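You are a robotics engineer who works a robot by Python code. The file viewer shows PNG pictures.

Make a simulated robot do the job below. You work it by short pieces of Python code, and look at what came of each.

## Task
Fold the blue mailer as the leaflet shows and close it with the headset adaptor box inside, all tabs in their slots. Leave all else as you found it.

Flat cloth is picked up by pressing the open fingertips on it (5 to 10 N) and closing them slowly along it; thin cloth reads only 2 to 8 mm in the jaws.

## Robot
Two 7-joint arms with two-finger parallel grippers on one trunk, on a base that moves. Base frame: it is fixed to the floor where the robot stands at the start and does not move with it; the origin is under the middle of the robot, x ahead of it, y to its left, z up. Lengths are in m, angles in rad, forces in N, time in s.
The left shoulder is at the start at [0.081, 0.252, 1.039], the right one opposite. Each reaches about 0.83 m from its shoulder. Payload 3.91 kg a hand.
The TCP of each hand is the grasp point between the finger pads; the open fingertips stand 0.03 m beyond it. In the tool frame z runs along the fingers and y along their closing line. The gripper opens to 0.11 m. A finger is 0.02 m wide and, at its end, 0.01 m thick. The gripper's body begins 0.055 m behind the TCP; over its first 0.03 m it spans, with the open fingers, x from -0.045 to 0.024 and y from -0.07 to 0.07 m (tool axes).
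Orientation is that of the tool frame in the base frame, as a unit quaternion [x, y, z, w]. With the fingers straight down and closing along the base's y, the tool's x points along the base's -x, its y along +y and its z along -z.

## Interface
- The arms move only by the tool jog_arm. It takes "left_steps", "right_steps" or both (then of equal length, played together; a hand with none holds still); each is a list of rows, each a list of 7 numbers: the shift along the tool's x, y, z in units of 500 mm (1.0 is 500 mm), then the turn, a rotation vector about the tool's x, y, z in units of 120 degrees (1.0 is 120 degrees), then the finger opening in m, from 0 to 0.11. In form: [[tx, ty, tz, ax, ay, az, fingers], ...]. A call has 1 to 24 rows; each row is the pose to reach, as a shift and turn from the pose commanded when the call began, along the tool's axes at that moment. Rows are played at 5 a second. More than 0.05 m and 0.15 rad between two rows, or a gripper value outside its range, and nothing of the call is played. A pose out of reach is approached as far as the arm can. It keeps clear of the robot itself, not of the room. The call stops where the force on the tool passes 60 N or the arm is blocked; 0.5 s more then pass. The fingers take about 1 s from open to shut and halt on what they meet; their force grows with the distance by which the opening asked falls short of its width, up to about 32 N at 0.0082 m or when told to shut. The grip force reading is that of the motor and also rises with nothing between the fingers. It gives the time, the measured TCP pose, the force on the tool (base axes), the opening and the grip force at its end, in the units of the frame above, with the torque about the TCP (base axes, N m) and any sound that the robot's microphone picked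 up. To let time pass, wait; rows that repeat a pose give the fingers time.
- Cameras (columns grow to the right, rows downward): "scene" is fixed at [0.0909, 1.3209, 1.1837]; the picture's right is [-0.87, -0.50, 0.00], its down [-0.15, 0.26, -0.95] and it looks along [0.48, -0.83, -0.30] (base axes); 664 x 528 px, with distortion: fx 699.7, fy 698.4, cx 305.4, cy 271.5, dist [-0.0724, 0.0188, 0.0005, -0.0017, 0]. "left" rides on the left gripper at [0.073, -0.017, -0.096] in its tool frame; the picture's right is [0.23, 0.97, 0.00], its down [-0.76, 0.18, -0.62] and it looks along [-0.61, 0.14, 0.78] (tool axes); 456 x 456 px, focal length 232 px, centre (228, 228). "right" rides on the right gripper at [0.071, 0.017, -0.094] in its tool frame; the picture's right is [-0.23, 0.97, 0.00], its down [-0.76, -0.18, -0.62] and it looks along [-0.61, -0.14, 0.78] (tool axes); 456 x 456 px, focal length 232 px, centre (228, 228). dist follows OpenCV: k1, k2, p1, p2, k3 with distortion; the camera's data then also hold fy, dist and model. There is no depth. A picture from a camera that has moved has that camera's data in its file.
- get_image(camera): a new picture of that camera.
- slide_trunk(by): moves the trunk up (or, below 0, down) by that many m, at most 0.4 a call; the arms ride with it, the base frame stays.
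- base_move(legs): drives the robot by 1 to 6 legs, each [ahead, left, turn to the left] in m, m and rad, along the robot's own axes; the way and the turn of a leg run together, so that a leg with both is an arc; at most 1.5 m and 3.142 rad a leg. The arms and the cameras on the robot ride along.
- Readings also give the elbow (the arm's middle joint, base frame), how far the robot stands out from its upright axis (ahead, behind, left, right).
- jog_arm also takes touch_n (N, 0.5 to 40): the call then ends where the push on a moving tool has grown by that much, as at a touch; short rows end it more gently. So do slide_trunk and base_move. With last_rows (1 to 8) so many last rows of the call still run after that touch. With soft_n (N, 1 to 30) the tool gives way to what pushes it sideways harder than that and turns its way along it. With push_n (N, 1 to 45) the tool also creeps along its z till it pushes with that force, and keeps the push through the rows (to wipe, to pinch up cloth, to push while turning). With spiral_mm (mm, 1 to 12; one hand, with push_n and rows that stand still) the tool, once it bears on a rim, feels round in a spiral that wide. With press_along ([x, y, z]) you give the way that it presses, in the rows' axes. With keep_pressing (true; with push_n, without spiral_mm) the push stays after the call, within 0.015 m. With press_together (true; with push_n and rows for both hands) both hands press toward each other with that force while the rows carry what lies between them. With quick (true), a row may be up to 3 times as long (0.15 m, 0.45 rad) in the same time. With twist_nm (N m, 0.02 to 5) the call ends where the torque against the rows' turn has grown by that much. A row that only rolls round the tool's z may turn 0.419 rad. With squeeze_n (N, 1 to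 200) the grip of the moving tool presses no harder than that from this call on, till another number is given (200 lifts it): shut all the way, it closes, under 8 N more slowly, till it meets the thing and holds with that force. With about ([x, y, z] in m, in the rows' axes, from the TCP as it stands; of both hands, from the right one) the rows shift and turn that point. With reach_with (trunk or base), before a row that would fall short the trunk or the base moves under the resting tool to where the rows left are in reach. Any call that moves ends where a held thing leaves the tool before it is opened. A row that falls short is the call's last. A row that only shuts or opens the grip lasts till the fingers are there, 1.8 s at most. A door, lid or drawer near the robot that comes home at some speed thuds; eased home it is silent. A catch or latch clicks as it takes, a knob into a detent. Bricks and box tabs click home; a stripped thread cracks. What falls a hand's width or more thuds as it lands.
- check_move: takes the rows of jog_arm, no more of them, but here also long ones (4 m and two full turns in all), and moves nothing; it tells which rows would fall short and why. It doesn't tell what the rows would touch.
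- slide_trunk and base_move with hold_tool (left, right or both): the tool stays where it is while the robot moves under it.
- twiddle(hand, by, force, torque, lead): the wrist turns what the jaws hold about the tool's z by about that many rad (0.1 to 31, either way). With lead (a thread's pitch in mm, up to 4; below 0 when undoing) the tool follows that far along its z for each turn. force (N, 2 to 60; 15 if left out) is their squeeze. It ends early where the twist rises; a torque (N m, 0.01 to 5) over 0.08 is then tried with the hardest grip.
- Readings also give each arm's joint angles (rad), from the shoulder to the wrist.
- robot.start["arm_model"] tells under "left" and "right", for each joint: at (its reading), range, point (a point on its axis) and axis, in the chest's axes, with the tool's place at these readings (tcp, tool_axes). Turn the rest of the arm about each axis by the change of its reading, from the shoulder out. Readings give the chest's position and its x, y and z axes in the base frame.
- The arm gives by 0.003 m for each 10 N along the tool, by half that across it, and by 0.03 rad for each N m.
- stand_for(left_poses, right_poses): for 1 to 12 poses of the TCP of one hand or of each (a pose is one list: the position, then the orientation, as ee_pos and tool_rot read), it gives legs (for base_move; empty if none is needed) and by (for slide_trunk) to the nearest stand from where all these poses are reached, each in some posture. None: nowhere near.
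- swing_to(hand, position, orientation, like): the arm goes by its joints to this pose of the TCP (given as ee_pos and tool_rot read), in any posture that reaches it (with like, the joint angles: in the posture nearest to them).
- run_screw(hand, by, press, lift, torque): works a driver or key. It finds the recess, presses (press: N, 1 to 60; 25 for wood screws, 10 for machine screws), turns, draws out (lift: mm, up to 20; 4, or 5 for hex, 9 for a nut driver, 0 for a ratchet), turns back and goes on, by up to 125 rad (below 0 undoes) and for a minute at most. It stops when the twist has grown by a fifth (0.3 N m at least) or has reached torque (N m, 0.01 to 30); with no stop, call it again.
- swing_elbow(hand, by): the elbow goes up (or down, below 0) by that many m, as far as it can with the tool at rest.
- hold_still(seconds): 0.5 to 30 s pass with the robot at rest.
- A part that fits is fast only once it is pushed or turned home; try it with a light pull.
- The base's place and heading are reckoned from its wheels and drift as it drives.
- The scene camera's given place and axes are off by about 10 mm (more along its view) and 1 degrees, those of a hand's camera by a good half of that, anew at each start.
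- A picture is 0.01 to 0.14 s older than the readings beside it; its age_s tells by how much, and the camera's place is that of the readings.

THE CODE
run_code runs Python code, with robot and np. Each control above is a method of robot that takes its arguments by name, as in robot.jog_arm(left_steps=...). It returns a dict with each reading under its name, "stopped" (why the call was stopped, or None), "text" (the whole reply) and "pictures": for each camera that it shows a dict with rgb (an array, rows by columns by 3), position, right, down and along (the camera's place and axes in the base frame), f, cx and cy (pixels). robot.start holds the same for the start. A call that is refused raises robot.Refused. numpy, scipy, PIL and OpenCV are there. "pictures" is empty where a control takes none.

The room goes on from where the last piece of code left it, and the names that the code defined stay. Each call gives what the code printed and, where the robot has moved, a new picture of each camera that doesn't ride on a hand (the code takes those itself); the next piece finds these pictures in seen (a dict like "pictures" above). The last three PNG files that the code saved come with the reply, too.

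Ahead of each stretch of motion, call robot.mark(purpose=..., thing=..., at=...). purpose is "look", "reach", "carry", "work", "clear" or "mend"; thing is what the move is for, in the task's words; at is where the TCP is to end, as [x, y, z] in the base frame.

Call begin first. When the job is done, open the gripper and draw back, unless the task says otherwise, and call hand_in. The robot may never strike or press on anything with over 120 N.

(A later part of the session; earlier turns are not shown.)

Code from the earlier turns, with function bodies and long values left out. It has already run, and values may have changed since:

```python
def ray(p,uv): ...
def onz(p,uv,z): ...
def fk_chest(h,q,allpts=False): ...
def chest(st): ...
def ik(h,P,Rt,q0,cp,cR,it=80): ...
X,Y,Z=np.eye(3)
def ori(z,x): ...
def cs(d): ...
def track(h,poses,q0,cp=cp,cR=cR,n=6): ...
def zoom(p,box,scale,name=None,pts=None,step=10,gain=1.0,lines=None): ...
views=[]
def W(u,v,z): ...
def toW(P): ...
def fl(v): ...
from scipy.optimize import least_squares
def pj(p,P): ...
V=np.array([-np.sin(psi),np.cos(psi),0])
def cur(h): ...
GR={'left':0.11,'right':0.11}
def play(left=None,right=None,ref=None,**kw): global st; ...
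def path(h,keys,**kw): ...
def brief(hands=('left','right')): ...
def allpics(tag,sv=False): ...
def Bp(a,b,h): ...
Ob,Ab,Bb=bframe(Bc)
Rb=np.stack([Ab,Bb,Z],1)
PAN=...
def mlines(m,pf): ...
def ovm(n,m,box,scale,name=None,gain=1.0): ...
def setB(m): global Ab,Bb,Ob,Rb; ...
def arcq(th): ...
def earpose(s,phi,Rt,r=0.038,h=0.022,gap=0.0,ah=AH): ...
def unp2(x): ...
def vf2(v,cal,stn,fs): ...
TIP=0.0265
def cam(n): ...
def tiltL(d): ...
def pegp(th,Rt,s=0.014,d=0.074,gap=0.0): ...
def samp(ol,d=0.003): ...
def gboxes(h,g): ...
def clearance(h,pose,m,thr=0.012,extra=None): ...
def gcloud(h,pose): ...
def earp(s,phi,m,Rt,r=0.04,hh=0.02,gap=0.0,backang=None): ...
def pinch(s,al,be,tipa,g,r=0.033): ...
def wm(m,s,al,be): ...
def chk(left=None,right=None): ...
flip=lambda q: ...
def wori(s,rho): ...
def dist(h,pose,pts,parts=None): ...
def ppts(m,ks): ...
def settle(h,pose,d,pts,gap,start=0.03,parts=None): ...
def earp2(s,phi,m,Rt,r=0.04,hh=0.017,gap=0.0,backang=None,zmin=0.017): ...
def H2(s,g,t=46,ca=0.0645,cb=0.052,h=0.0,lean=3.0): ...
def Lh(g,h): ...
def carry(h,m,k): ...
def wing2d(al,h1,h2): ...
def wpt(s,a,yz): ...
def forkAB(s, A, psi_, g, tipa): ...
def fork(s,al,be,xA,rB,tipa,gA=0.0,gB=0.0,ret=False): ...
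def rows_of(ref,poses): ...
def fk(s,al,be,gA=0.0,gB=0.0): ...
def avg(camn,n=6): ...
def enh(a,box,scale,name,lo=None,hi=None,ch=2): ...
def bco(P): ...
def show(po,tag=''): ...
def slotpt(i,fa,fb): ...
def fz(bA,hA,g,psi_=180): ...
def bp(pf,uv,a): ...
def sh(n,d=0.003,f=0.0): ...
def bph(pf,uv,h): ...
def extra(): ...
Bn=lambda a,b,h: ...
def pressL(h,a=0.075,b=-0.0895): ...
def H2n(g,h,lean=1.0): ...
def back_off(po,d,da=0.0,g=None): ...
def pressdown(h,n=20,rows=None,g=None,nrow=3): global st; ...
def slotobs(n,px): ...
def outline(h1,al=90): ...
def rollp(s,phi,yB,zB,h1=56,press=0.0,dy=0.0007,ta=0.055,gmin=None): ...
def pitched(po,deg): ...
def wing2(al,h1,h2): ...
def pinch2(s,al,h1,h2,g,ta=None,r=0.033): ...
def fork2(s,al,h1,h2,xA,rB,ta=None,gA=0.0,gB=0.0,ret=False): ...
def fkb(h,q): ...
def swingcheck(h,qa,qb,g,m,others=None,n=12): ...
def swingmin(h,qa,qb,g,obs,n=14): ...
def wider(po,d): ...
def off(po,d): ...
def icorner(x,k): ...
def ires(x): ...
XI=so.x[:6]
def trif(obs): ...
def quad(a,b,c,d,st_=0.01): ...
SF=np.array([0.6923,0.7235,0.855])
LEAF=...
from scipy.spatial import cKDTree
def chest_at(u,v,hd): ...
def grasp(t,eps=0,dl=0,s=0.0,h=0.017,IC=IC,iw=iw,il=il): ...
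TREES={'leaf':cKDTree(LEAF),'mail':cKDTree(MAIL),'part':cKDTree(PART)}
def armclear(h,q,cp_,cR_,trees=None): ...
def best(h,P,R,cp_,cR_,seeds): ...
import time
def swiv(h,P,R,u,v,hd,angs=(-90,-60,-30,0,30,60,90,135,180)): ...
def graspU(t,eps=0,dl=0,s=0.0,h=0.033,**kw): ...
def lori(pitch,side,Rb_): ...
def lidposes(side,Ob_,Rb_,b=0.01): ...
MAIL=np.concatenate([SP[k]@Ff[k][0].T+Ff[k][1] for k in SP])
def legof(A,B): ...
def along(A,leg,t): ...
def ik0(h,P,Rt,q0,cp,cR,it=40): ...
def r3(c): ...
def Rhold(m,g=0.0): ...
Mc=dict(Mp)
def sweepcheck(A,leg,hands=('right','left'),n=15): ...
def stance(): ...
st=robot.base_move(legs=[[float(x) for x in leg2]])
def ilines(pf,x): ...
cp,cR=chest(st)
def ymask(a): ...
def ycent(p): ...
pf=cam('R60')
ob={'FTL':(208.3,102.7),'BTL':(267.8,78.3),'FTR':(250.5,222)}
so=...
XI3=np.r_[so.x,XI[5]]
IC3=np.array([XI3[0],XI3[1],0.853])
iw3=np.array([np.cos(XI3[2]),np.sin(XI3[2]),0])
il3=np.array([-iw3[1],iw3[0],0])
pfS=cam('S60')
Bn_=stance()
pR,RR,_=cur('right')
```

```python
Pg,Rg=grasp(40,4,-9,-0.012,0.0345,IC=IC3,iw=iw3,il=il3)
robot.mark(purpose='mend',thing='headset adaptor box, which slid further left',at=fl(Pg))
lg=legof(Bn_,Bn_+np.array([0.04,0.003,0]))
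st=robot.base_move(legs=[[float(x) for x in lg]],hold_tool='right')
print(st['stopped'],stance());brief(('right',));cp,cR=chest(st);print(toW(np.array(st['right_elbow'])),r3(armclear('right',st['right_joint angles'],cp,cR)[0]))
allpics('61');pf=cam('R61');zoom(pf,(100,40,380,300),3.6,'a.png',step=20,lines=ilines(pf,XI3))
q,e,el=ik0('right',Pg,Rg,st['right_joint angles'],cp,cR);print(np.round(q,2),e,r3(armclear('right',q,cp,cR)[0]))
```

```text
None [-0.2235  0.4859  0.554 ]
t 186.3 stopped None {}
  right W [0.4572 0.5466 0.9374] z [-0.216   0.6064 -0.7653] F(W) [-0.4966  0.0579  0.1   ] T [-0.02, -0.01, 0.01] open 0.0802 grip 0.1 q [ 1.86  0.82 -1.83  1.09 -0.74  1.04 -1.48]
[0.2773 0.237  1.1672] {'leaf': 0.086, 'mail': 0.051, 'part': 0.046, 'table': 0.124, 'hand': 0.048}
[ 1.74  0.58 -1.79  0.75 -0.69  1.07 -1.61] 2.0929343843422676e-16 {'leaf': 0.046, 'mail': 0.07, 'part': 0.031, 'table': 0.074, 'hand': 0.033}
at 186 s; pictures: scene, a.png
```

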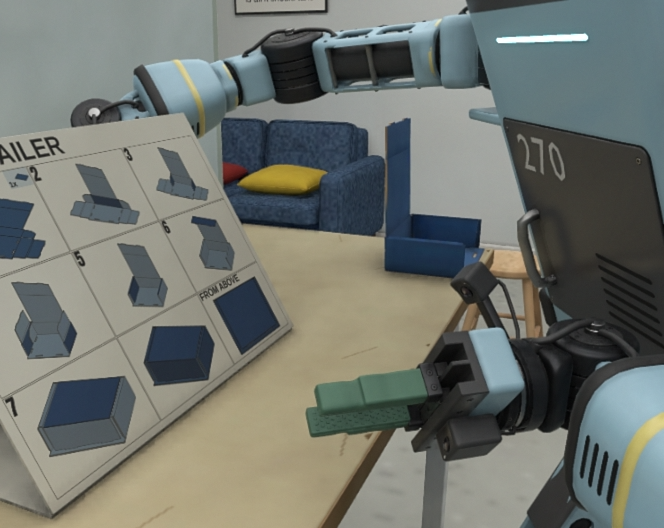

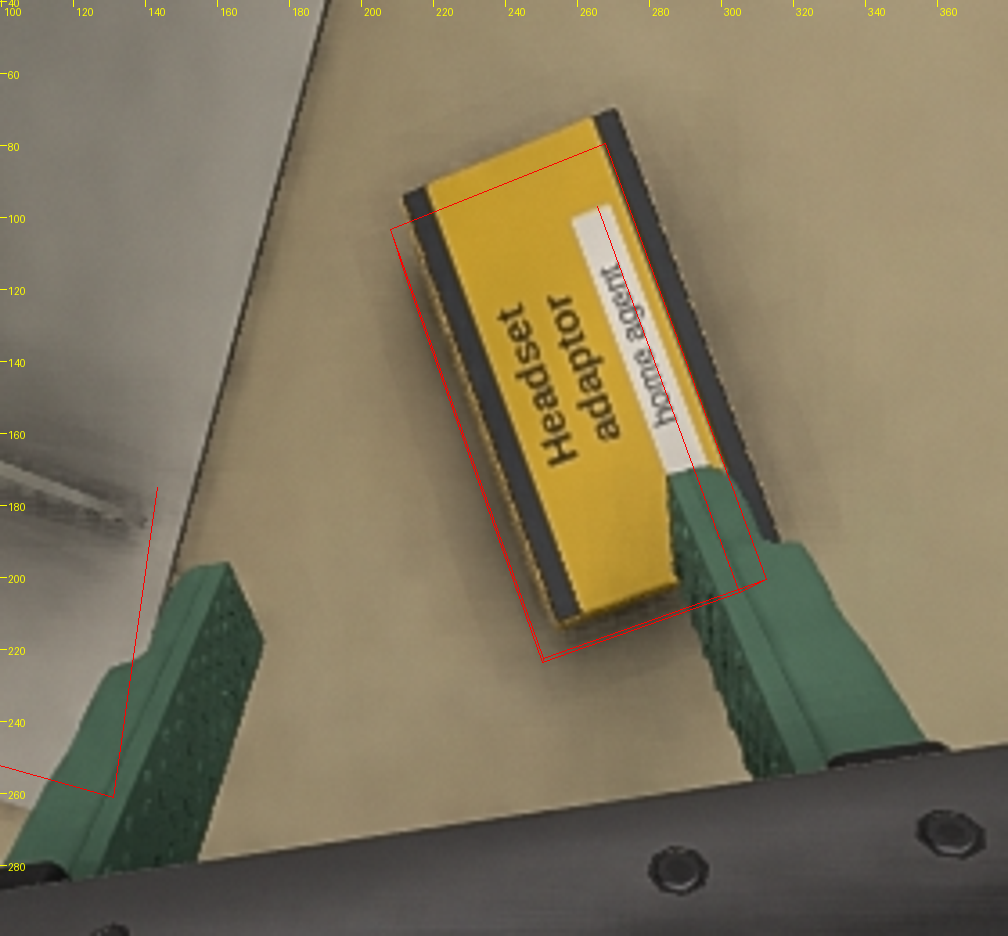

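```python
allpics('62')
print(XI3, brief() )
```

```text
t 186.3 stopped None {}
  left W [-0.0199  0.8196  0.9456] z [ 0.7971  0.6039 -0.0028] F(W) [ 0.4388 -0.5545  0.2   ] T [0.01, 0.01, 0.02] open 0.0301 grip 0.1 q [ 0.8   0.79 -1.58  2.41 -1.14 -1.69 -2.49]
  right W [0.4572 0.5466 0.9374] z [-0.216   0.6064 -0.7653] F(W) [-0.4966  0.0579  0.1   ] T [-0.02, -0.01, 0.01] open 0.0802 grip 0.1 q [ 1.86  0.82 -1.83  1.09 -0.74  1.04 -1.48]
[0.792  0.7733 0.6927 0.1078 0.0533 0.0252] None
at 186 s; pictures: none, as the robot has not moved
```

```python
print([w['name'] for w in views][-12:])
for n in ['R61','R62','S61','S62']:
    print(n,ycent(cam(n)) if n[0]=='R' else ycent(globals()[n]))
zoom(cam('R62'),(0,0,456,456),2,'a.png',step=50,lines=ilines(cam('R62'),XI3))
zoom(cam('R62'),(170,40,350,240),5,'b.png',step=10)
zoom(S62,(0,0,664,528),1.5,'c.png',step=50)
```

```text
['L59', 'R59', 'S59', 'L60', 'R60', 'S60', 'L61', 'R61', 'S61', 'L62', 'R62', 'S62']
R61 (np.float64(257.18), np.float64(137.74), 4684)
R62 (np.float64(257.13), np.float64(137.75), 4636)
S61 (np.float64(287.68), np.float64(180.31), 1404)
S62 (np.float64(284.59), np.float64(178.21), 1391)
at 186 s; pictures: a.png, b.png, c.png
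```

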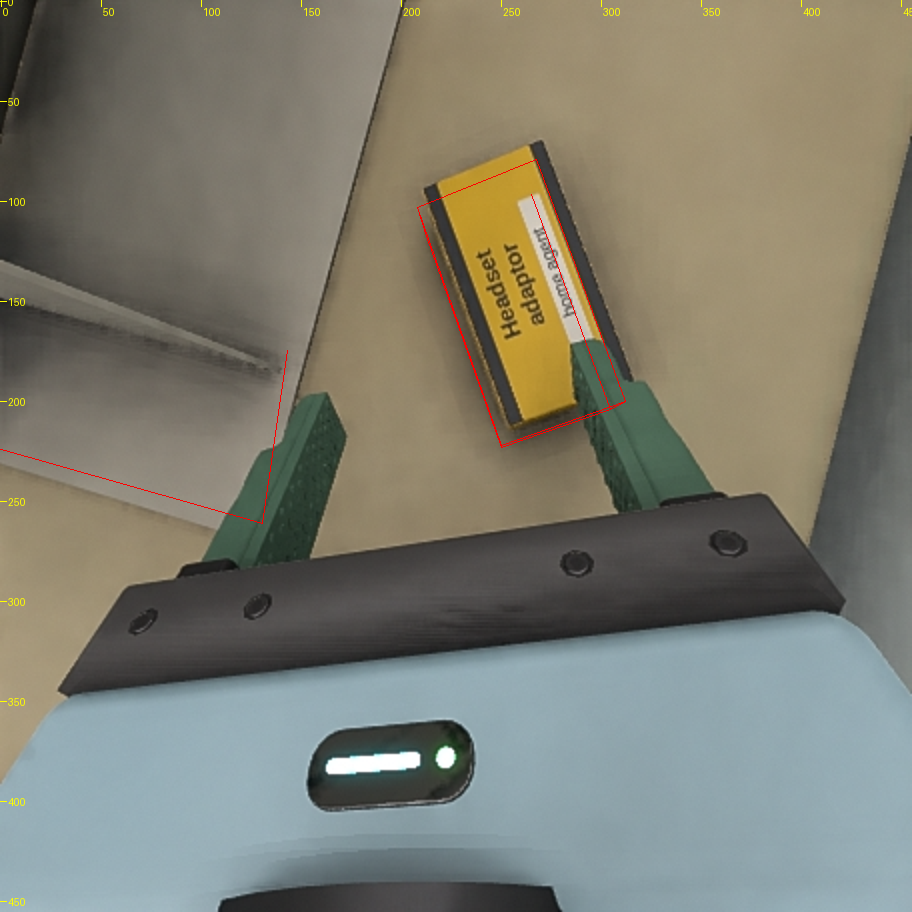

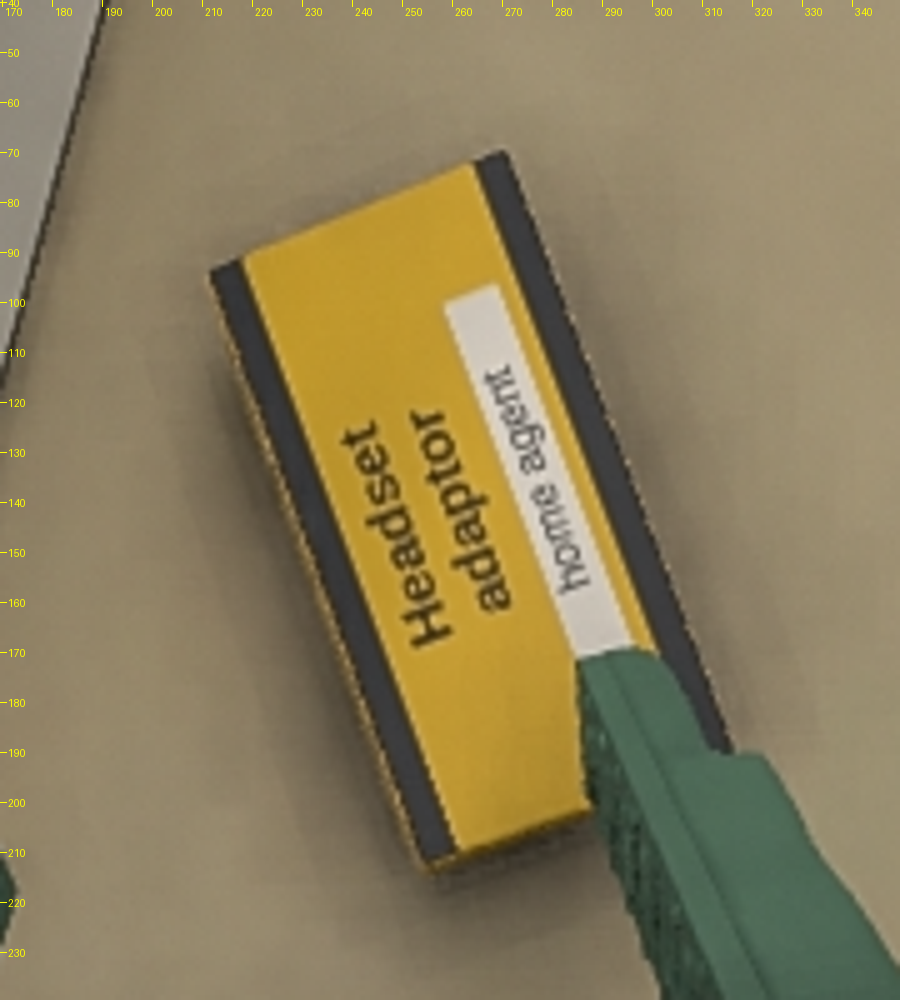

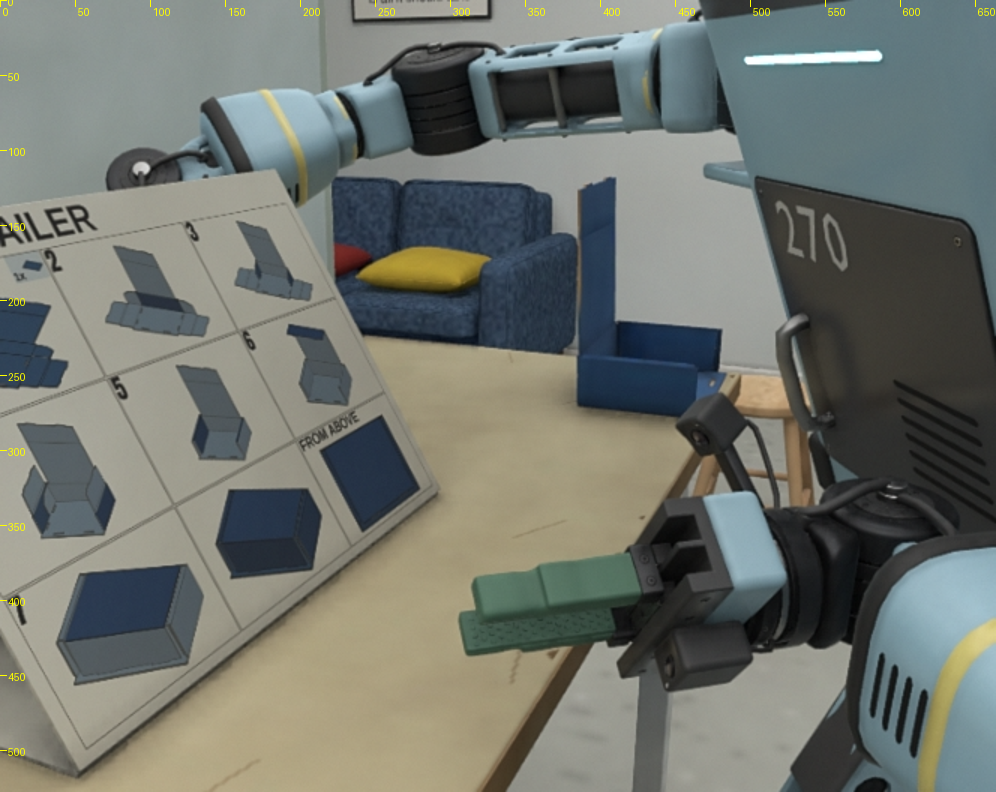

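```python
pf=cam('R62')
obs={'FTL':(211.3,93.3),'BTL':(270.6,69.3),'FTR':(254.5,212.5)}
from scipy.optimize import least_squares
def res(x):
    xx=np.r_[x,XI3[3:]]
    r=[pj(pf,icorner(xx,k))[0]-np.array(v) for k,v in obs.items()]
    # point on back top edge
    e=pj(pf,np.array([icorner(xx,'BTL'),icorner(xx,'BTR')]));d=e[1]-e[0];d/=np.linalg.norm(d);p=np.array([316.0,190.0])-e[0]
    return np.r_[np.concatenate(r),d[0]*p[1]-d[1]*p[0]]
r=least_squares(res,XI3[:3]);XI4=np.r_[r.x,XI3[3:]];print(XI4,r.fun)
IC4=np.array([XI4[0],XI4[1],0.853]);iw4=np.array([np.cos(XI4[2]),np.sin(XI4[2]),0]);il4=np.array([-np.sin(XI4[2]),np.cos(XI4[2]),0])
print('item W',toW(IC4))
cp,cR=chest(st);q0=np.array(extra_q('right')) if 'extra_q' in globals() else None
print([k for k in st.keys()])
```

```text
[0.7918 0.7821 0.6975 0.1078 0.0533 0.0252] [-0.1073  0.3048  0.1925 -0.0667 -0.3207 -0.1427  0.245 ]
item W [0.466  0.6184 0.853 ]
['stopped', 'text', 'time_s', 'left_ee_pos', 'left_tool_rot', 'left_wrist_force', 'left_ft_torque', 'left_opening', 'left_finger_force', 'left_joint angles', 'left_elbow', 'right_ee_pos', 'right_tool_rot', 'right_wrist_force', 'right_ft_torque', 'right_opening', 'right_finger_force', 'right_joint angles', 'right_elbow', 'trunk travel left (down, up)', 'robot x, y, heading', 'stands out', 'chest position', 'chest axes', 'pictures']
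at 186 s; pictures: none, as the robot has not moved
```

```python
q0=np.array(st['right_joint angles'])
for t,eps,dl,s,h in [(40,4,-9,-0.012,0.0345),(40,4,-9,-0.02,0.0345),(40,0,0,-0.02,0.033),(40,0,-5,-0.02,0.033),(40,0,-9,-0.025,0.033),(40,0,-5,-0.025,0.033),(35,0,-5,-0.02,0.033)]:
    P,R=grasp(t,eps,dl,s=s,h=h,IC=IC4,iw=iw4,il=il4)
    q,e,el=ik0('right',P,R,q0,cp,cR)
    cl,_=armclear('right',q,cp,cR)
    tipc=P+R[:,2]*TIP
    lows=[ (tipc+R[:,0]*sx*0.01+R[:,1]*sy*0.031)[2]-0.853 for sx in(-1,1) for sy in (-1,1)]
    print((t,eps,dl,s,h),toW(P).round(4),'q',q.round(2),'e %.4f'%e,{k:round(v,3) for k,v in cl.items()},'tip s %.4f'%((tipc-IC4)@il4),'tip corners z',np.round(lows,4))
print(cur('right'))
```

```text
(40, 4, -9, -0.012, 0.0345) [0.4726 0.6083 0.8875] q [ 1.73  0.54 -1.78  0.71 -0.69  1.08 -1.62] e 0.0000 {'leaf': np.float64(0.038), 'mail': np.float64(0.076), 'part': np.float64(0.03), 'table': np.float64(0.074), 'hand': np.float64(0.033)} tip s 0.0046 tip corners z [0.0057 0.01   0.0185 0.0228]
(40, 4, -9, -0.02, 0.0345) [0.477  0.6017 0.8875] q [ 1.73  0.54 -1.78  0.68 -0.68  1.1  -1.64] e 0.0000 {'leaf': np.float64(0.042), 'mail': np.float64(0.075), 'part': np.float64(0.025), 'table': np.float64(0.074), 'hand': np.float64(0.028)} tip s -0.0034 tip corners z [0.0057 0.01   0.0185 0.0228]
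(40, 0, 0, -0.02, 0.033) [0.477  0.6017 0.886 ] q [ 1.7   0.36 -1.77  0.29 -0.65  1.41 -1.83] e 0.0090 {'leaf': np.float64(0.003), 'mail': np.float64(0.105), 'part': np.float64(0.009), 'table': np.float64(0.075), 'hand': np.float64(0.009)} tip s -0.0030 tip corners z [0.0063 0.0063 0.0191 0.0191]
(40, 0, -5, -0.02, 0.033) [0.477  0.6017 0.886 ] q [ 1.7   0.37 -1.77  0.31 -0.65  1.35 -1.76] e 0.0000 {'leaf': np.float64(0.007), 'mail': np.float64(0.102), 'part': np.float64(0.008), 'table': np.float64(0.073), 'hand': np.float64(0.009)} tip s -0.0030 tip corners z [0.0063 0.0063 0.0191 0.0191]
(40, 0, -9, -0.025, 0.033) [0.4798 0.5975 0.886 ] q [ 1.72  0.47 -1.78  0.51 -0.66  1.23 -1.66] e 0.0000 {'leaf': np.float64(0.03), 'mail': np.float64(0.087), 'part': np.float64(0.013), 'table': np.float64(0.073), 'hand': np.float64(0.016)} tip s -0.0082 tip corners z [0.0063 0.0063 0.0191 0.0191]
(40, 0, -5, -0.025, 0.033) [0.4798 0.5975 0.886 ] q [ 1.69  0.33 -1.76  0.21 -0.64  1.4  -1.8 ] e 0.0000 {'leaf': np.float64(-0.001), 'mail': np.float64(0.108), 'part': np.float64(0.005), 'table': np.float64(0.073), 'hand': np.float64(0.008)} tip s -0.0080 tip corners z [0.0063 0.0063 0.0191 0.0191]
(35, 0, -5, -0.02, 0.033) [0.477  0.6017 0.886 ] q [ 1.74  0.41 -1.82  0.46 -0.71  1.27 -1.67] e 0.0000 {'leaf': np.float64(0.011), 'mail': np.float64(0.098), 'part': np.float64(0.014), 'table': np.float64(0.079), 'hand': np.float64(0.016)} tip s -0.0049 tip corners z [0.0056 0.0056 0.017  0.017 ]
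(array([0.7914, 0.7098, 0.9374]), array([[-0.4129,  0.8652, -0.2847],
       [ 0.6467,  0.4986,  0.5773],
       [ 0.6414,  0.0543, -0.7653]]), 0.0802)
at 186 s; pictures: none, as the robot has not moved
```

```python
PG,RG=grasp(40,4,-9,s=-0.012,h=0.0345,IC=IC4,iw=iw4,il=il4)
robot.mark(purpose='reach',thing='headset adaptor box',at=[float(x) for x in PG])
Pp=PG-RG[:,2]*0.028
seq=path('right',[(Pp,RG,0.085)],vmax=0.025)
print(len(seq),chk(right=seq+[(PG,RG,0.085)])[:300])
play(right=seq);brief();allpics('63')
zoom(cam('R63'),(0,0,456,456),2,'a.png',step=50,lines=ilines(cam('R63'),XI4))
```

```text
4 every row is in reach
t 187.6 stopped None {}
  left W [-0.0198  0.8195  0.9465] z [ 0.7976  0.6032 -0.0052] F(W) [ 0.649  -0.4783  0.2   ] T [-0.01, -0.01, -0.02] open 0.0301 grip 0.1 q [ 0.8   0.79 -1.58  2.41 -1.14 -1.69 -2.49]
  right W [0.4802 0.5906 0.9084] z [-0.2177  0.6059 -0.7652] F(W) [-0.7416 -0.3163  0.    ] T [0.0, -0.05, -0.04] open 0.0853 grip 0.1 q [ 1.77  0.6  -1.78  0.76 -0.71  1.11 -1.6 ]
at 188 s; pictures: scene, a.png
```

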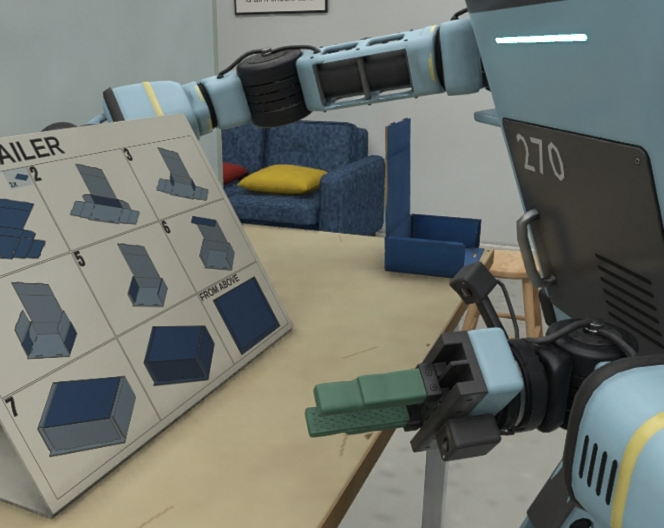

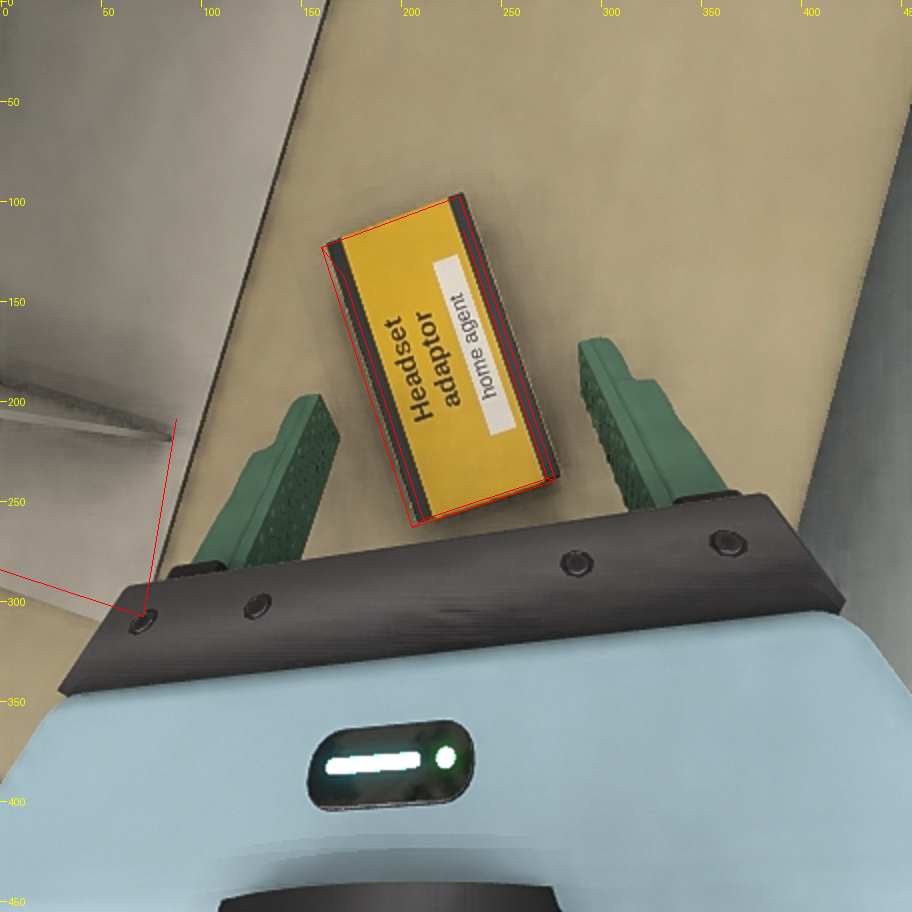

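```python
PG2=PG+iw4*0.0008
seq=[(Pp+(PG2-Pp)*0.45,RG,0.083),(Pp+(PG2-Pp)*0.85,RG,0.078),(PG2,RG,0.072)]
play(right=seq);brief()
play(right=[(PG2,RG,0.0)],squeeze_n=20);brief();extra();allpics('64')
zoom(cam('R64'),(0,0,456,456),2,'a.png',step=50,lines=ilines(cam('R64'),XI4))
```

```text
t 188.5 stopped None {}
  left W [-0.0198  0.8196  0.9465] z [ 0.7982  0.6024 -0.0039] F(W) [ 0.3327  0.2633 -1.3   ] T [0.03, 0.03, 0.01] open 0.0301 grip 0.1 q [ 0.8   0.79 -1.58  2.41 -1.14 -1.69 -2.49]
  right W [0.4733 0.6099 0.8874] z [-0.2133  0.6115 -0.762 ] F(W) [-0.5429 -0.3394 -0.9   ] T [0.02, 0.01, -0.01] open 0.0725 grip 0.0 q [ 1.73  0.55 -1.76  0.71 -0.71  1.08 -1.61]
t 189.7 stopped None {}
  left W [-0.0198  0.8196  0.9464] z [ 0.7982  0.6024 -0.0039] F(W) [-0.4156  0.7532  0.4   ] T [0.0, 0.0, 0.02] open 0.0301 grip 0.1 q [ 0.8   0.79 -1.58  2.41 -1.14 -1.69 -2.49]
  right W [0.4719 0.6067 0.8876] z [-0.2133  0.6115 -0.762 ] F(W) [ 0.2748 -0.2334 -0.3   ] T [0.0, -0.02, 0.01] open 0.0556 grip 17.9 q [ 1.73  0.55 -1.76  0.72 -0.71  1.08 -1.61]
[]
at 190 s; pictures: scene, a.png
```

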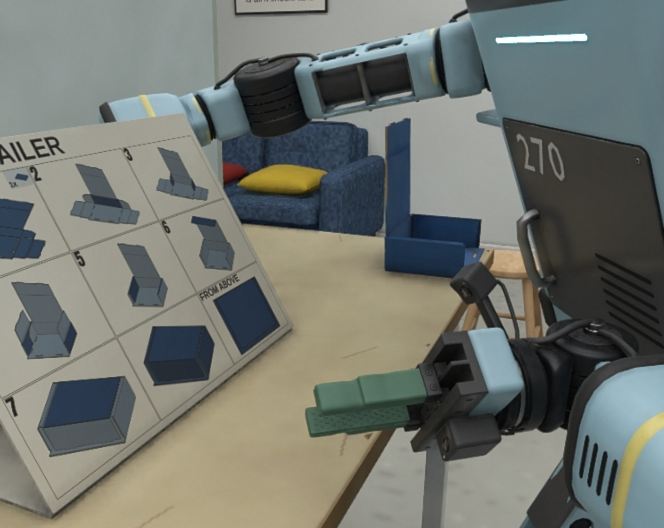

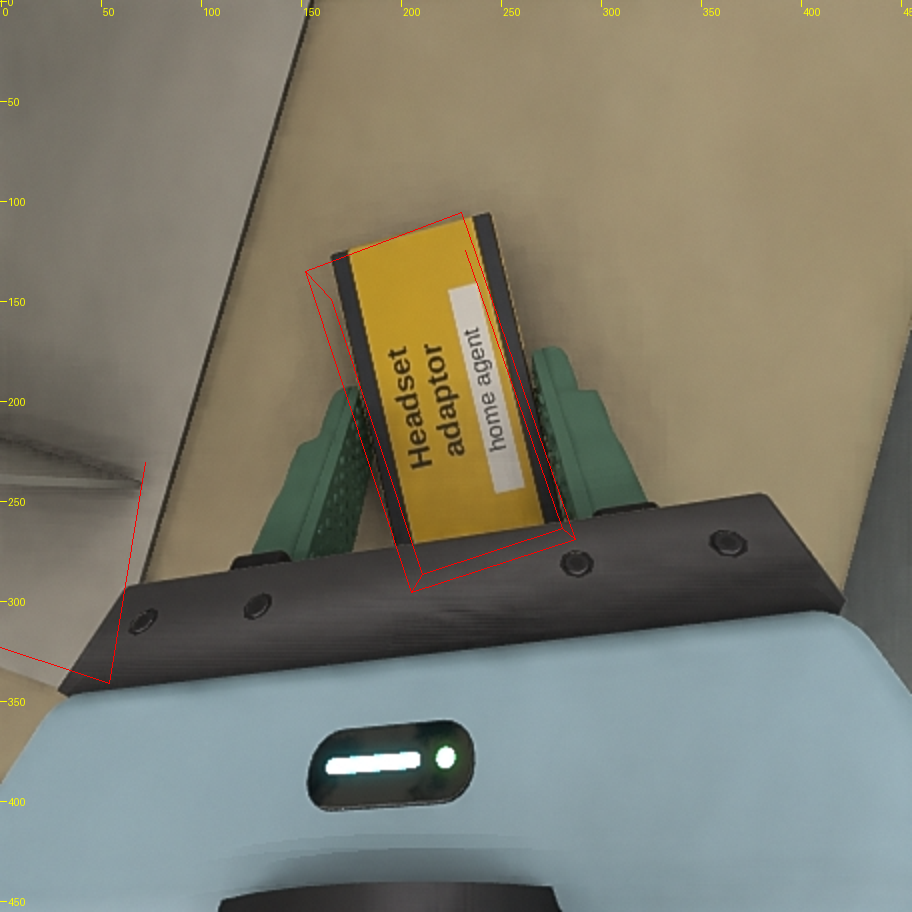

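```python
print(Mc); print(stance(), st['robot x, y, heading'], st['stands out'], st['trunk travel left (down, up)'])
```

```text
{'u': 0.012, 'v': np.float64(0.10649925994910209), 'z': 0.8553, 'yaw': 0.04, 'pitch': 0, 'roll': 0, 'back': 88.2, 'lid': 0, 'front': np.float64(-0.19418637392846655), 'earL': 90, 'wallL': 90, 'spineL': 86, 'flapL': 93, 'earR': 90, 'wallR': 90, 'spineR': 88, 'flapR': 91}
[-0.2233  0.4859  0.554 ] [0.1225, 0.5708, 0.67] [0.707, 0.28, 0.53, 0.479] [-0.45, 0.064]
at 190 s; pictures: none, as the robot has not moved
```

```python
cp,cR=chest(st);q0=np.array(st['right_joint angles'])
p0,R0,_=cur('right')
# item in tool frame (nominal aligned with pads)
c40,s40=cs(40)
ilT=np.array([c40,0,s40]);upT=np.array([s40,0,-c40])   # long axis and up axis in tool frame
icT=R0.T@(IC4+Z*0.0126-p0);icT[1]=0;print('item centre in tool',icT, 'il',R0.T@il4,'up',R0.T@Z)
def icloud(p,R):
    g=np.stack(np.meshgrid(np.linspace(-.054,.054,19),np.linspace(-.027,.027,10),np.linspace(-.0126,.0126,5)),-1).reshape(-1,3)
    return (icT+g[:,0:1]*ilT+g[:,1:2]*Y+g[:,2:3]*upT)@R.T+p
def allclear(q,cp_,cR_):
    cl,_=armclear('right',q,cp_,cR_);p,R=fk_chest('right',q);p=cR_@p+cp_;R=cR_@R;I=icloud(p,R)
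    cl['item']=min(T.query(I)[0].min() for T in TREES.values());return cl
Pc=W(0.43,0.44,1.045)
keys=[(p0+Z*0.025-R0[:,2]*0.01,R0,0.0),(W(0.465,0.54,0.96),R0,0.0),(Pc,R0,0.0)]
GR['right']=0.0
seq=path('right',keys,vmax=0.035);q=q0.copy()
for P,R,g in seq:
    q,e,el=ik0('right',P,R,q,cp,cR);print(toW(P).round(3),q.round(2),'%.4f'%e,{k:round(float(v),3) for k,v in allclear(q,cp,cR).items()})
qc=q.copy()
A=stance()
for Bs in [(-0.43,0.067,-0.01),(-0.45,0.067,0.0),(-0.43,0.03,0.02)]:
    leg=legof(A,np.array(Bs));mins={}
    for t in np.linspace(0,1,25):
        for k,x in allclear(qc,*chest_at(*along(A,leg,t))).items(): mins[k]=min(mins.get(k,1),round(float(x),3))
    print(Bs,leg,mins);sweepcheck(A,leg,hands=('left',))
    print([along(A,leg,t).round(3) for t in (0.1,0.25,0.5,0.75)])
```

```text
item centre in tool [-0.0041  0.      0.0252] il [ 0.7613 -0.1608  0.6281] up [ 0.6437  0.071  -0.762 ]
[0.473 0.605 0.904] [ 1.76  0.58 -1.77  0.76 -0.72  1.09 -1.58] 0.0000 {'leaf': 0.042, 'mail': 0.072, 'part': 0.029, 'table': 0.09, 'hand': 0.032, 'item': 0.088}
[0.473 0.595 0.928] [ 1.81  0.63 -1.78  0.85 -0.73  1.09 -1.53] 0.0000 {'leaf': 0.053, 'mail': 0.069, 'part': 0.03, 'table': 0.115, 'hand': 0.032, 'item': 0.088}
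[0.47  0.569 0.944] [ 1.85  0.73 -1.79  0.97 -0.74  1.09 -1.51] 0.0000 {'leaf': 0.074, 'mail': 0.059, 'part': 0.033, 'table': 0.131, 'hand': 0.036, 'item': 0.084}
[0.465 0.54  0.96 ] [ 1.89  0.83 -1.8   1.08 -0.76  1.09 -1.49] 0.0000 {'leaf': 0.094, 'mail': 0.052, 'part': 0.038, 'table': 0.146, 'hand': 0.039, 'item': 0.07}
[0.46  0.517 0.978] [ 1.93  0.91 -1.81  1.16 -0.77  1.11 -1.46] 0.0000 {'leaf': 0.11, 'mail': 0.05, 'part': 0.043, 'table': 0.164, 'hand': 0.044, 'item': 0.061}
[0.453 0.494 0.996] [ 1.98  0.99 -1.81  1.24 -0.79  1.13 -1.44] 0.0000 {'leaf': 0.114, 'mail': 0.05, 'part': 0.05, 'table': 0.182, 'hand': 0.052, 'item': 0.059}
[0.445 0.472 1.015] [ 2.02  1.06 -1.82  1.32 -0.8   1.16 -1.41] 0.0000 {'leaf': 0.113, 'mail': 0.052, 'part': 0.058, 'table': 0.201, 'hand': 0.06, 'item': 0.064}
[0.435 0.45  1.035] [ 2.07  1.13 -1.82  1.39 -0.82  1.2  -1.39] 0.0000 {'leaf': 0.116, 'mail': 0.054, 'part': 0.067, 'table': 0.221, 'hand': 0.07, 'item': 0.075}
[0.43  0.44  1.045] [ 2.1   1.17 -1.81  1.42 -0.83  1.22 -1.37] 0.0000 {'leaf': 0.12, 'mail': 0.055, 'part': 0.073, 'table': 0.231, 'hand': 0.075, 'item': 0.082}
(-0.43, 0.067, -0.01) [-0.3158 -0.3526 -0.564 ] {'leaf': 0.118, 'mail': 0.052, 'part': 0.069, 'table': 0.227, 'hand': 0.071, 'item': 0.079}
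left {'leaf': 0.25, 'mail': 0.161, 'part': 0.66, 'table': 1, 'hand': 0.07}
[array([-0.233,  0.44 ,  0.498]), array([-0.252,  0.371,  0.413]), array([-0.297,  0.262,  0.272]), array([-0.357,  0.16 ,  0.131])]
(-0.45, 0.067, 0.0) [-0.3369 -0.3453 -0.554 ] {'leaf': 0.118, 'mail': 0.052, 'part': 0.069, 'table': 0.227, 'hand': 0.071, 'item': 0.077}
left {'leaf': 0.255, 'mail': 0.18, 'part': 0.664, 'table': 1, 'hand': 0.091}
[array([-0.235,  0.439,  0.499]), array([-0.258,  0.37 ,  0.416]), array([-0.307,  0.261,  0.277]), array([-0.372,  0.159,  0.138])]
(-0.43, 0.03, 0.02) [-0.3313 -0.3833 -0.534 ] {'leaf': 0.118, 'mail': 0.052, 'part': 0.069, 'table': 0.227, 'hand': 0.071, 'item': 0.079}
left {'leaf': 0.251, 'mail': 0.156, 'part': 0.661, 'table': 1, 'hand': 0.068}
[array([-0.233,  0.436,  0.501]), array([-0.252,  0.363,  0.421]), array([-0.296,  0.244,  0.287]), array([-0.356,  0.133,  0.154])]
at 190 s; pictures: none, as the robot has not moved
```

```python
print(robot.start['stands out'])
setB(Mc)
def over(t):  # overhand, pointing along +b, camera on top
    c,s_=cs(t);return ori(s_*Bb-c*Z,c*Bb+s_*Z)
for Bs in [(-0.43,0.067,-0.01),(-0.46,0.067,-0.01),(-0.44,0.11,0.0)]:
    cp_,cR_=chest_at(*Bs);print(Bs)
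    R40=over(40);R78=over(78)
    poses=[('pre',Bp(0.06,-0.06,0.11),R40),('place',Bp(0.06,0.0,0.034),R40),('out',Bp(0.06,-0.07,0.09),over(60)),('hold',Bp(0.075,-0.0915,0.054)-R78@np.array([-0.01,0,TIP]),R78)]
    track('right',poses,qc,cp_,cR_)
    lp=lidposes(1,Ob,Rb)
    q,e,el=ik('left',lp[0][1],lp[0][2],[2.06,0.03,-1.58,0.72,1.66,-1.66,-0.83],cp_,cR_,it=60);print('L0',q.round(2),e)
    track('left',lp,q,cp_,cR_)
print(PAN)
```

```text
[0.478, 0.316, 0.636, 0.312]
(-0.43, 0.067, -0.01)
pre      [ 1.68  0.54 -1.46  1.64 -1.38  0.98 -0.66] err 0.000 elbow [ 0.35 -0.22  1.12]
place    [ 1.52  0.35 -1.44  1.48 -1.55  0.92 -0.66] err 0.000 elbow [ 0.35 -0.17  1.06]
out      [ 1.36  0.59 -1.18  1.59 -1.22  0.9  -1.01] err 0.000 elbow [ 0.31 -0.25  1.04]
hold     [ 1.13  0.57 -0.95  1.38 -0.89  1.02 -1.47] err 0.000 elbow [ 0.27 -0.25  0.99]
L0 [ 2.09  0.21 -1.61  1.17  1.71 -1.62 -0.56] 2.4255020481595794e-16
f0       [ 2.09  0.21 -1.61  1.17  1.71 -1.62 -0.56] err 0.000 elbow [0.31 0.46 1.24]
f30      [ 2.08  0.37 -1.64  1.73  1.19 -1.45 -0.13] err 0.000 elbow [0.29 0.52 1.23]
f60      [ 1.94  0.4  -1.73  2.03  0.47 -1.6   0.18] err 0.000 elbow [0.29 0.52 1.19]
f95      [ 1.19  0.38 -1.36  1.96 -0.75 -1.49 -0.15] err 0.000 elbow [0.22 0.51 0.98]
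f45      [ 1.25  0.12 -0.79  1.91  0.14 -1.92 -0.7 ] err 0.000 elbow [0.26 0.44 1.  ]
lid45    [ 2.    0.4  -1.68  2.03  1.16 -1.52  0.14] err 0.000 elbow [0.29 0.53 1.21]
lid85    [ 1.88  0.4  -1.74  1.97  1.19 -1.44  0.11] err 0.000 elbow [0.29 0.52 1.17]
tuck     [ 1.76  0.34 -1.89  2.16  0.49 -1.66  0.41] err 0.000 elbow [0.3  0.51 1.13]
(-0.46, 0.067, -0.01)
pre      [ 1.7   0.48 -1.45  1.5  -1.33  1.01 -0.76] err 0.000 elbow [ 0.32 -0.21  1.12]
place    [ 1.54  0.3  -1.43  1.33 -1.47  0.95 -0.77] err 0.000 elbow [ 0.32 -0.15  1.07]
out      [ 1.39  0.53 -1.17  1.45 -1.17  0.95 -1.09] err 0.000 elbow [ 0.29 -0.23  1.04]
hold     [ 1.2   0.5  -0.97  1.22 -0.86  1.09 -1.52] err 0.000 elbow [ 0.26 -0.23  1.  ]
L0 [ 2.07  0.13 -1.59  0.96  1.68 -1.64 -0.69] 2.17445845388577e-16
f0       [ 2.07  0.13 -1.59  0.96  1.68 -1.64 -0.69] err 0.000 elbow [0.29 0.43 1.23]
f30      [ 2.05  0.34 -1.62  1.61  1.17 -1.43 -0.22] err 0.000 elbow [0.27 0.5  1.23]
f60      [ 1.89  0.4  -1.66  1.92  0.45 -1.54  0.08] err 0.000 elbow [0.26 0.52 1.17]
f95      [ 1.24  0.37 -1.35  1.87 -0.71 -1.43 -0.11] err 0.000 elbow [0.2  0.5  0.99]
f45      [ 1.42  0.22 -0.94  1.8   0.33 -1.8  -0.55] err 0.000 elbow [0.25 0.47 1.04]
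lid45    [ 1.98  0.4  -1.66  1.93  1.15 -1.5   0.04] err 0.000 elbow [0.26 0.52 1.2 ]
lid85    [ 1.86  0.39 -1.71  1.87  1.2  -1.43  0.01] err 0.000 elbow [0.27 0.52 1.16]
tuck     [ 1.72  0.37 -1.82  2.08  0.48 -1.61  0.3 ] err 0.000 elbow [0.26 0.51 1.11]
(-0.44, 0.11, 0.0)
pre      [ 1.68  0.64 -1.44  1.64 -1.32  1.01 -0.76] err 0.000 elbow [ 0.32 -0.21  1.12]
place    [ 1.51  0.46 -1.42  1.51 -1.5   0.95 -0.74] err 0.000 elbow [ 0.33 -0.16  1.07]
out      [ 1.34  0.67 -1.15  1.57 -1.14  0.95 -1.11] err 0.000 elbow [ 0.29 -0.23  1.05]
hold     [ 1.14  0.64 -0.94  1.33 -0.81  1.1  -1.54] err 0.000 elbow [ 0.26 -0.22  1.  ]
L0 [ 2.07  0.04 -1.59  0.96  1.69 -1.64 -0.61] 2.3314192773337767e-16
f0       [ 2.07  0.04 -1.59  0.96  1.69 -1.64 -0.61] err 0.000 elbow [0.3  0.45 1.23]
f30      [ 2.08  0.23 -1.64  1.58  1.19 -1.45 -0.14] err 0.000 elbow [0.29 0.51 1.24]
f60      [ 1.96  0.25 -1.74  1.89  0.5  -1.58  0.19] err 0.000 elbow [0.29 0.52 1.19]
f95      [ 1.25  0.25 -1.41  1.83 -0.73 -1.51 -0.13] err 0.000 elbow [0.22 0.51 0.99]
f45      [ 1.34  0.04 -0.89  1.77  0.16 -1.88 -0.62] err 0.000 elbow [0.26 0.45 1.02]
lid45    [ 2.01  0.26 -1.68  1.89  1.17 -1.51  0.14] err 0.000 elbow [0.29 0.52 1.21]
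lid85    [ 1.89  0.25 -1.73  1.83  1.22 -1.44  0.1 ] err 0.000 elbow [0.29 0.52 1.17]
tuck     [ 1.79  0.19 -1.89  2.02  0.56 -1.64  0.43] err 0.000 elbow [0.29 0.5  1.13]
{'base': (None, None, None, [(0, -0.094), (0, 0.094), (0.135, 0.094), (0.135, -0.094)]), 'back': ('base', (0.135, 0), (1, 0), [(0.135, -0.0905), (0.135, 0.0905), (0.187, 0.0905), (0.187, -0.0905)]), 'lid': ('back', (0.188, 0), (1, 0), [(0.188, -0.0822), (0.188, 0.0822), (0.3095, 0.0822), (0.3095, -0.0822)]), 'front': ('lid', (0.3095, 0), (1, 0), [(0.3095, -0.0817), (0.3095, 0.0817), (0.3593, 0.0817), (0.3593, 0.059), (0.3623, 0.057), (0.3623, 0.033), (0.3593, 0.031), (0.3593, -0.031), (0.3623, -0.033), (0.3623, -0.057), (0.3593, -0.059), (0.3593, -0.0817)]), 'earL': ('back', (0, 0.09), (0, 1), [(0.138, 0.09), (0.139, 0.1435), (0.142, 0.1465), (0.169, 0.1465), (0.183, 0.123), (0.1852, 0.09)]), 'wallL': ('base', (0, 0.0937), (0, 1), [(0.0092, 0.093), (0.0092, 0.1465), (0.136, 0.1465), (0.136, 0.093)]), 'spineL': ('wallL', (0, 0.1465), (0, 1), [(0.013, 0.1465), (0.013, 0.1525), (0.1325, 0.1525), (0.1325, 0.1465)]), 'flapL': ('spineL', (0, 0.1525), (0, 1), [(0.0135, 0.1525), (0.0168, 0.2036), (0.028, 0.2036), (0.03, 0.2066), (0.05, 0.2066), (0.052, 0.2036), (0.093, 0.2036), (0.095, 0.2066), (0.116, 0.2066), (0.118, 0.2036), (0.129, 0.2036), (0.132, 0.1525)]), 'earR': ('back', (0, -0.09), (0, -1), [(0.1852, -0.09), (0.183, -0.123), (0.169, -0.1465), (0.142, -0.1465), (0.139, -0.1435), (0.138, -0.09)]), 'wallR': ('base', (0, -0.0937), (0, -1), [(0.136, -0.093), (0.136, -0.1465), (0.0092, -0.1465), (0.0092, -0.093)]), 'spineR': ('wallR', (0, -0.1465), (0, -1), [(0.1325, -0.1465), (0.1325, -0.1525), (0.013, -0.1525), (0.013, -0.1465)]), 'flapR': ('spineR', (0, -0.1525), (0, -1), [(0.132, -0.1525), (0.129, -0.2036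), (0.118, -0.2036), (0.116, -0.2066), (0.095, -0.2066), (0.093, -0.2036), (0.052, -0.2036), (0.05, -0.2066), (0.03, -0.2066), (0.028, -0.2036), (0.0168, -0.2036), (0.0135, -0.1525)])}
at 190 s; pictures: none, as the robot has not moved
```

```python
robot.mark(purpose='carry',thing='headset adaptor box',at=[float(x) for x in Bp(0.062,0.0,0.034)])
print(chk(right=seq)[:200])
play(right=seq);brief();extra();allpics('65')
zoom(cam('R65'),(0,0,456,456),2,'a.png',step=50)
cp,cR=chest(st);qn=np.array(st['right_joint angles']);A=stance();BS=np.array([-0.455,0.08,-0.005]);leg=legof(A,BS);mins={}
for t in np.linspace(0,1,25):
    for k,x in allclear(qn,*chest_at(*along(A,leg,t))).items(): mins[k]=min(mins.get(k,1),round(float(x),3))
print(leg,mins);sweepcheck(A,leg,hands=('left',));print(cp,chest_at(*A)[0])
```

```text
every row is in reach
t 192.0 stopped None {}
  left W [-0.0198  0.8197  0.9463] z [ 0.7982  0.6024 -0.0039] F(W) [-0.1524  0.4205 -0.8   ] T [-0.03, -0.02, 0.03] open 0.0301 grip 0.1 q [ 0.8   0.79 -1.58  2.41 -1.14 -1.69 -2.49]
  right W [0.4333 0.4399 1.0454] z [-0.2145  0.6102 -0.7627] F(W) [-0.4436 -0.351  -1.3   ] T [0.0, -0.02, 0.0] open 0.0556 grip 18.4 q [ 2.09  1.16 -1.81  1.41 -0.83  1.22 -1.37]
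[]
[-0.3375 -0.3322 -0.559 ] {'leaf': 0.119, 'mail': 0.051, 'part': 0.067, 'table': 0.225, 'hand': 0.069, 'item': 0.07}
left {'leaf': 0.256, 'mail': 0.188, 'part': 0.665, 'table': 1, 'hand': 0.099}
[0.1435 0.5874 1.2002] [0.1452 0.5925 1.1969]
at 192 s; pictures: scene, a.png
```

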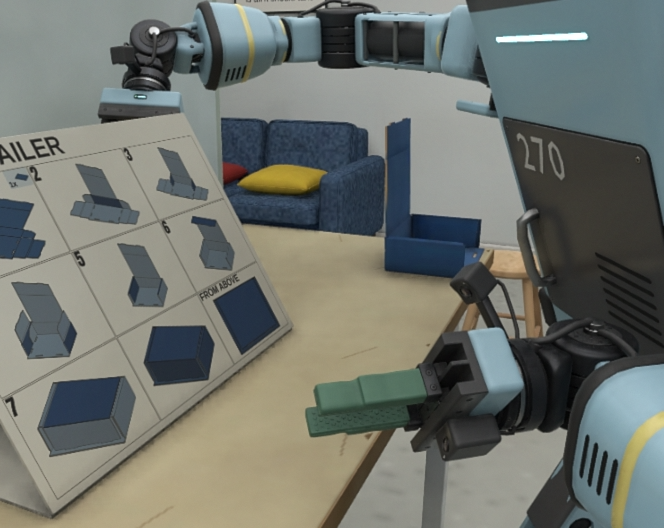

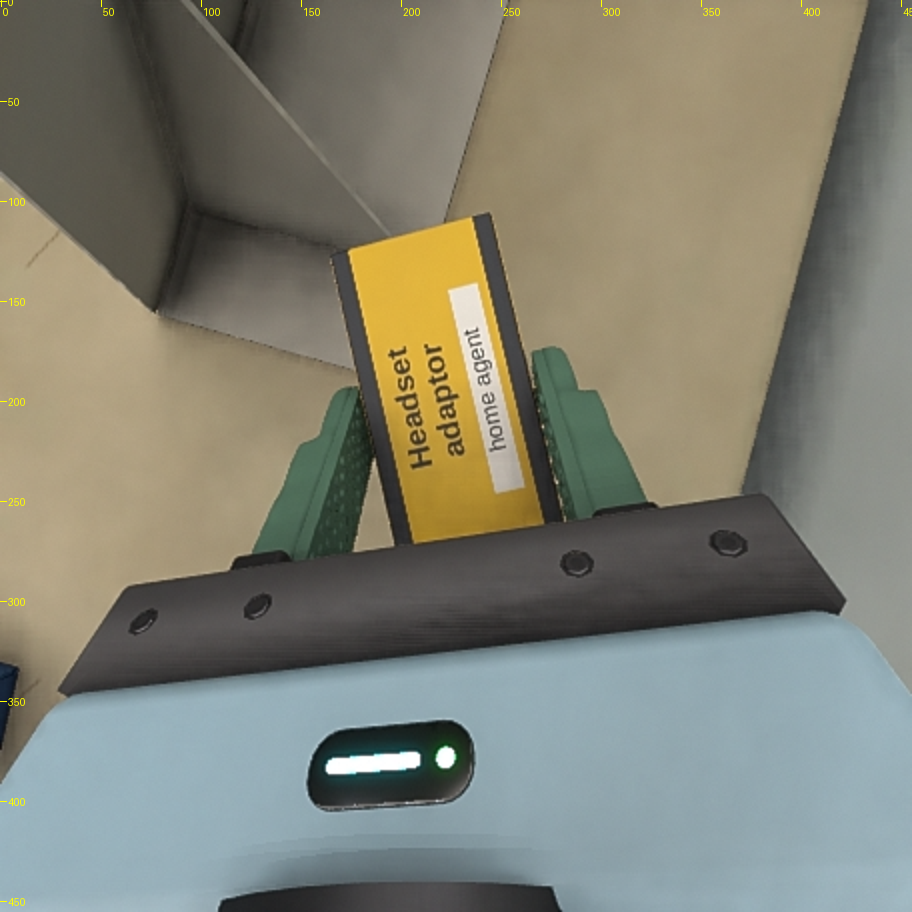

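```python
robot.mark(purpose='carry',thing='headset adaptor box',at=[float(x) for x in Bp(0.062,0.0,0.034)])
st=robot.base_move(legs=[[float(x) for x in leg]]);brief();extra();print(stance());allpics('66')
ovm('R66',Mc,(0,0,456,456),2,'a.png');ovm('L66',Mc,(0,0,456,456),2,'b.png')
```

```text
t 195.8 stopped None {}
  left W [-0.1093  0.2538  0.9468] z [ 0.9974  0.072  -0.0042] F(W) [ 0.2401 -0.5314 -0.3   ] T [-0.02, 0.02, -0.03] open 0.0301 grip 0.1 q [ 0.8   0.79 -1.58  2.41 -1.14 -1.69 -2.49]
  right W [ 0.0662 -0.3096  1.0448] z [ 0.1494  0.629  -0.7629] F(W) [-0.0048 -0.9055 -1.4   ] T [-0.02, 0.02, 0.0] open 0.0556 grip 17.7 q [ 2.09  1.16 -1.81  1.41 -0.83  1.22 -1.37]
[]
[-0.4615  0.0846 -0.02  ]
at 196 s; pictures: scene, a.png, b.png
```

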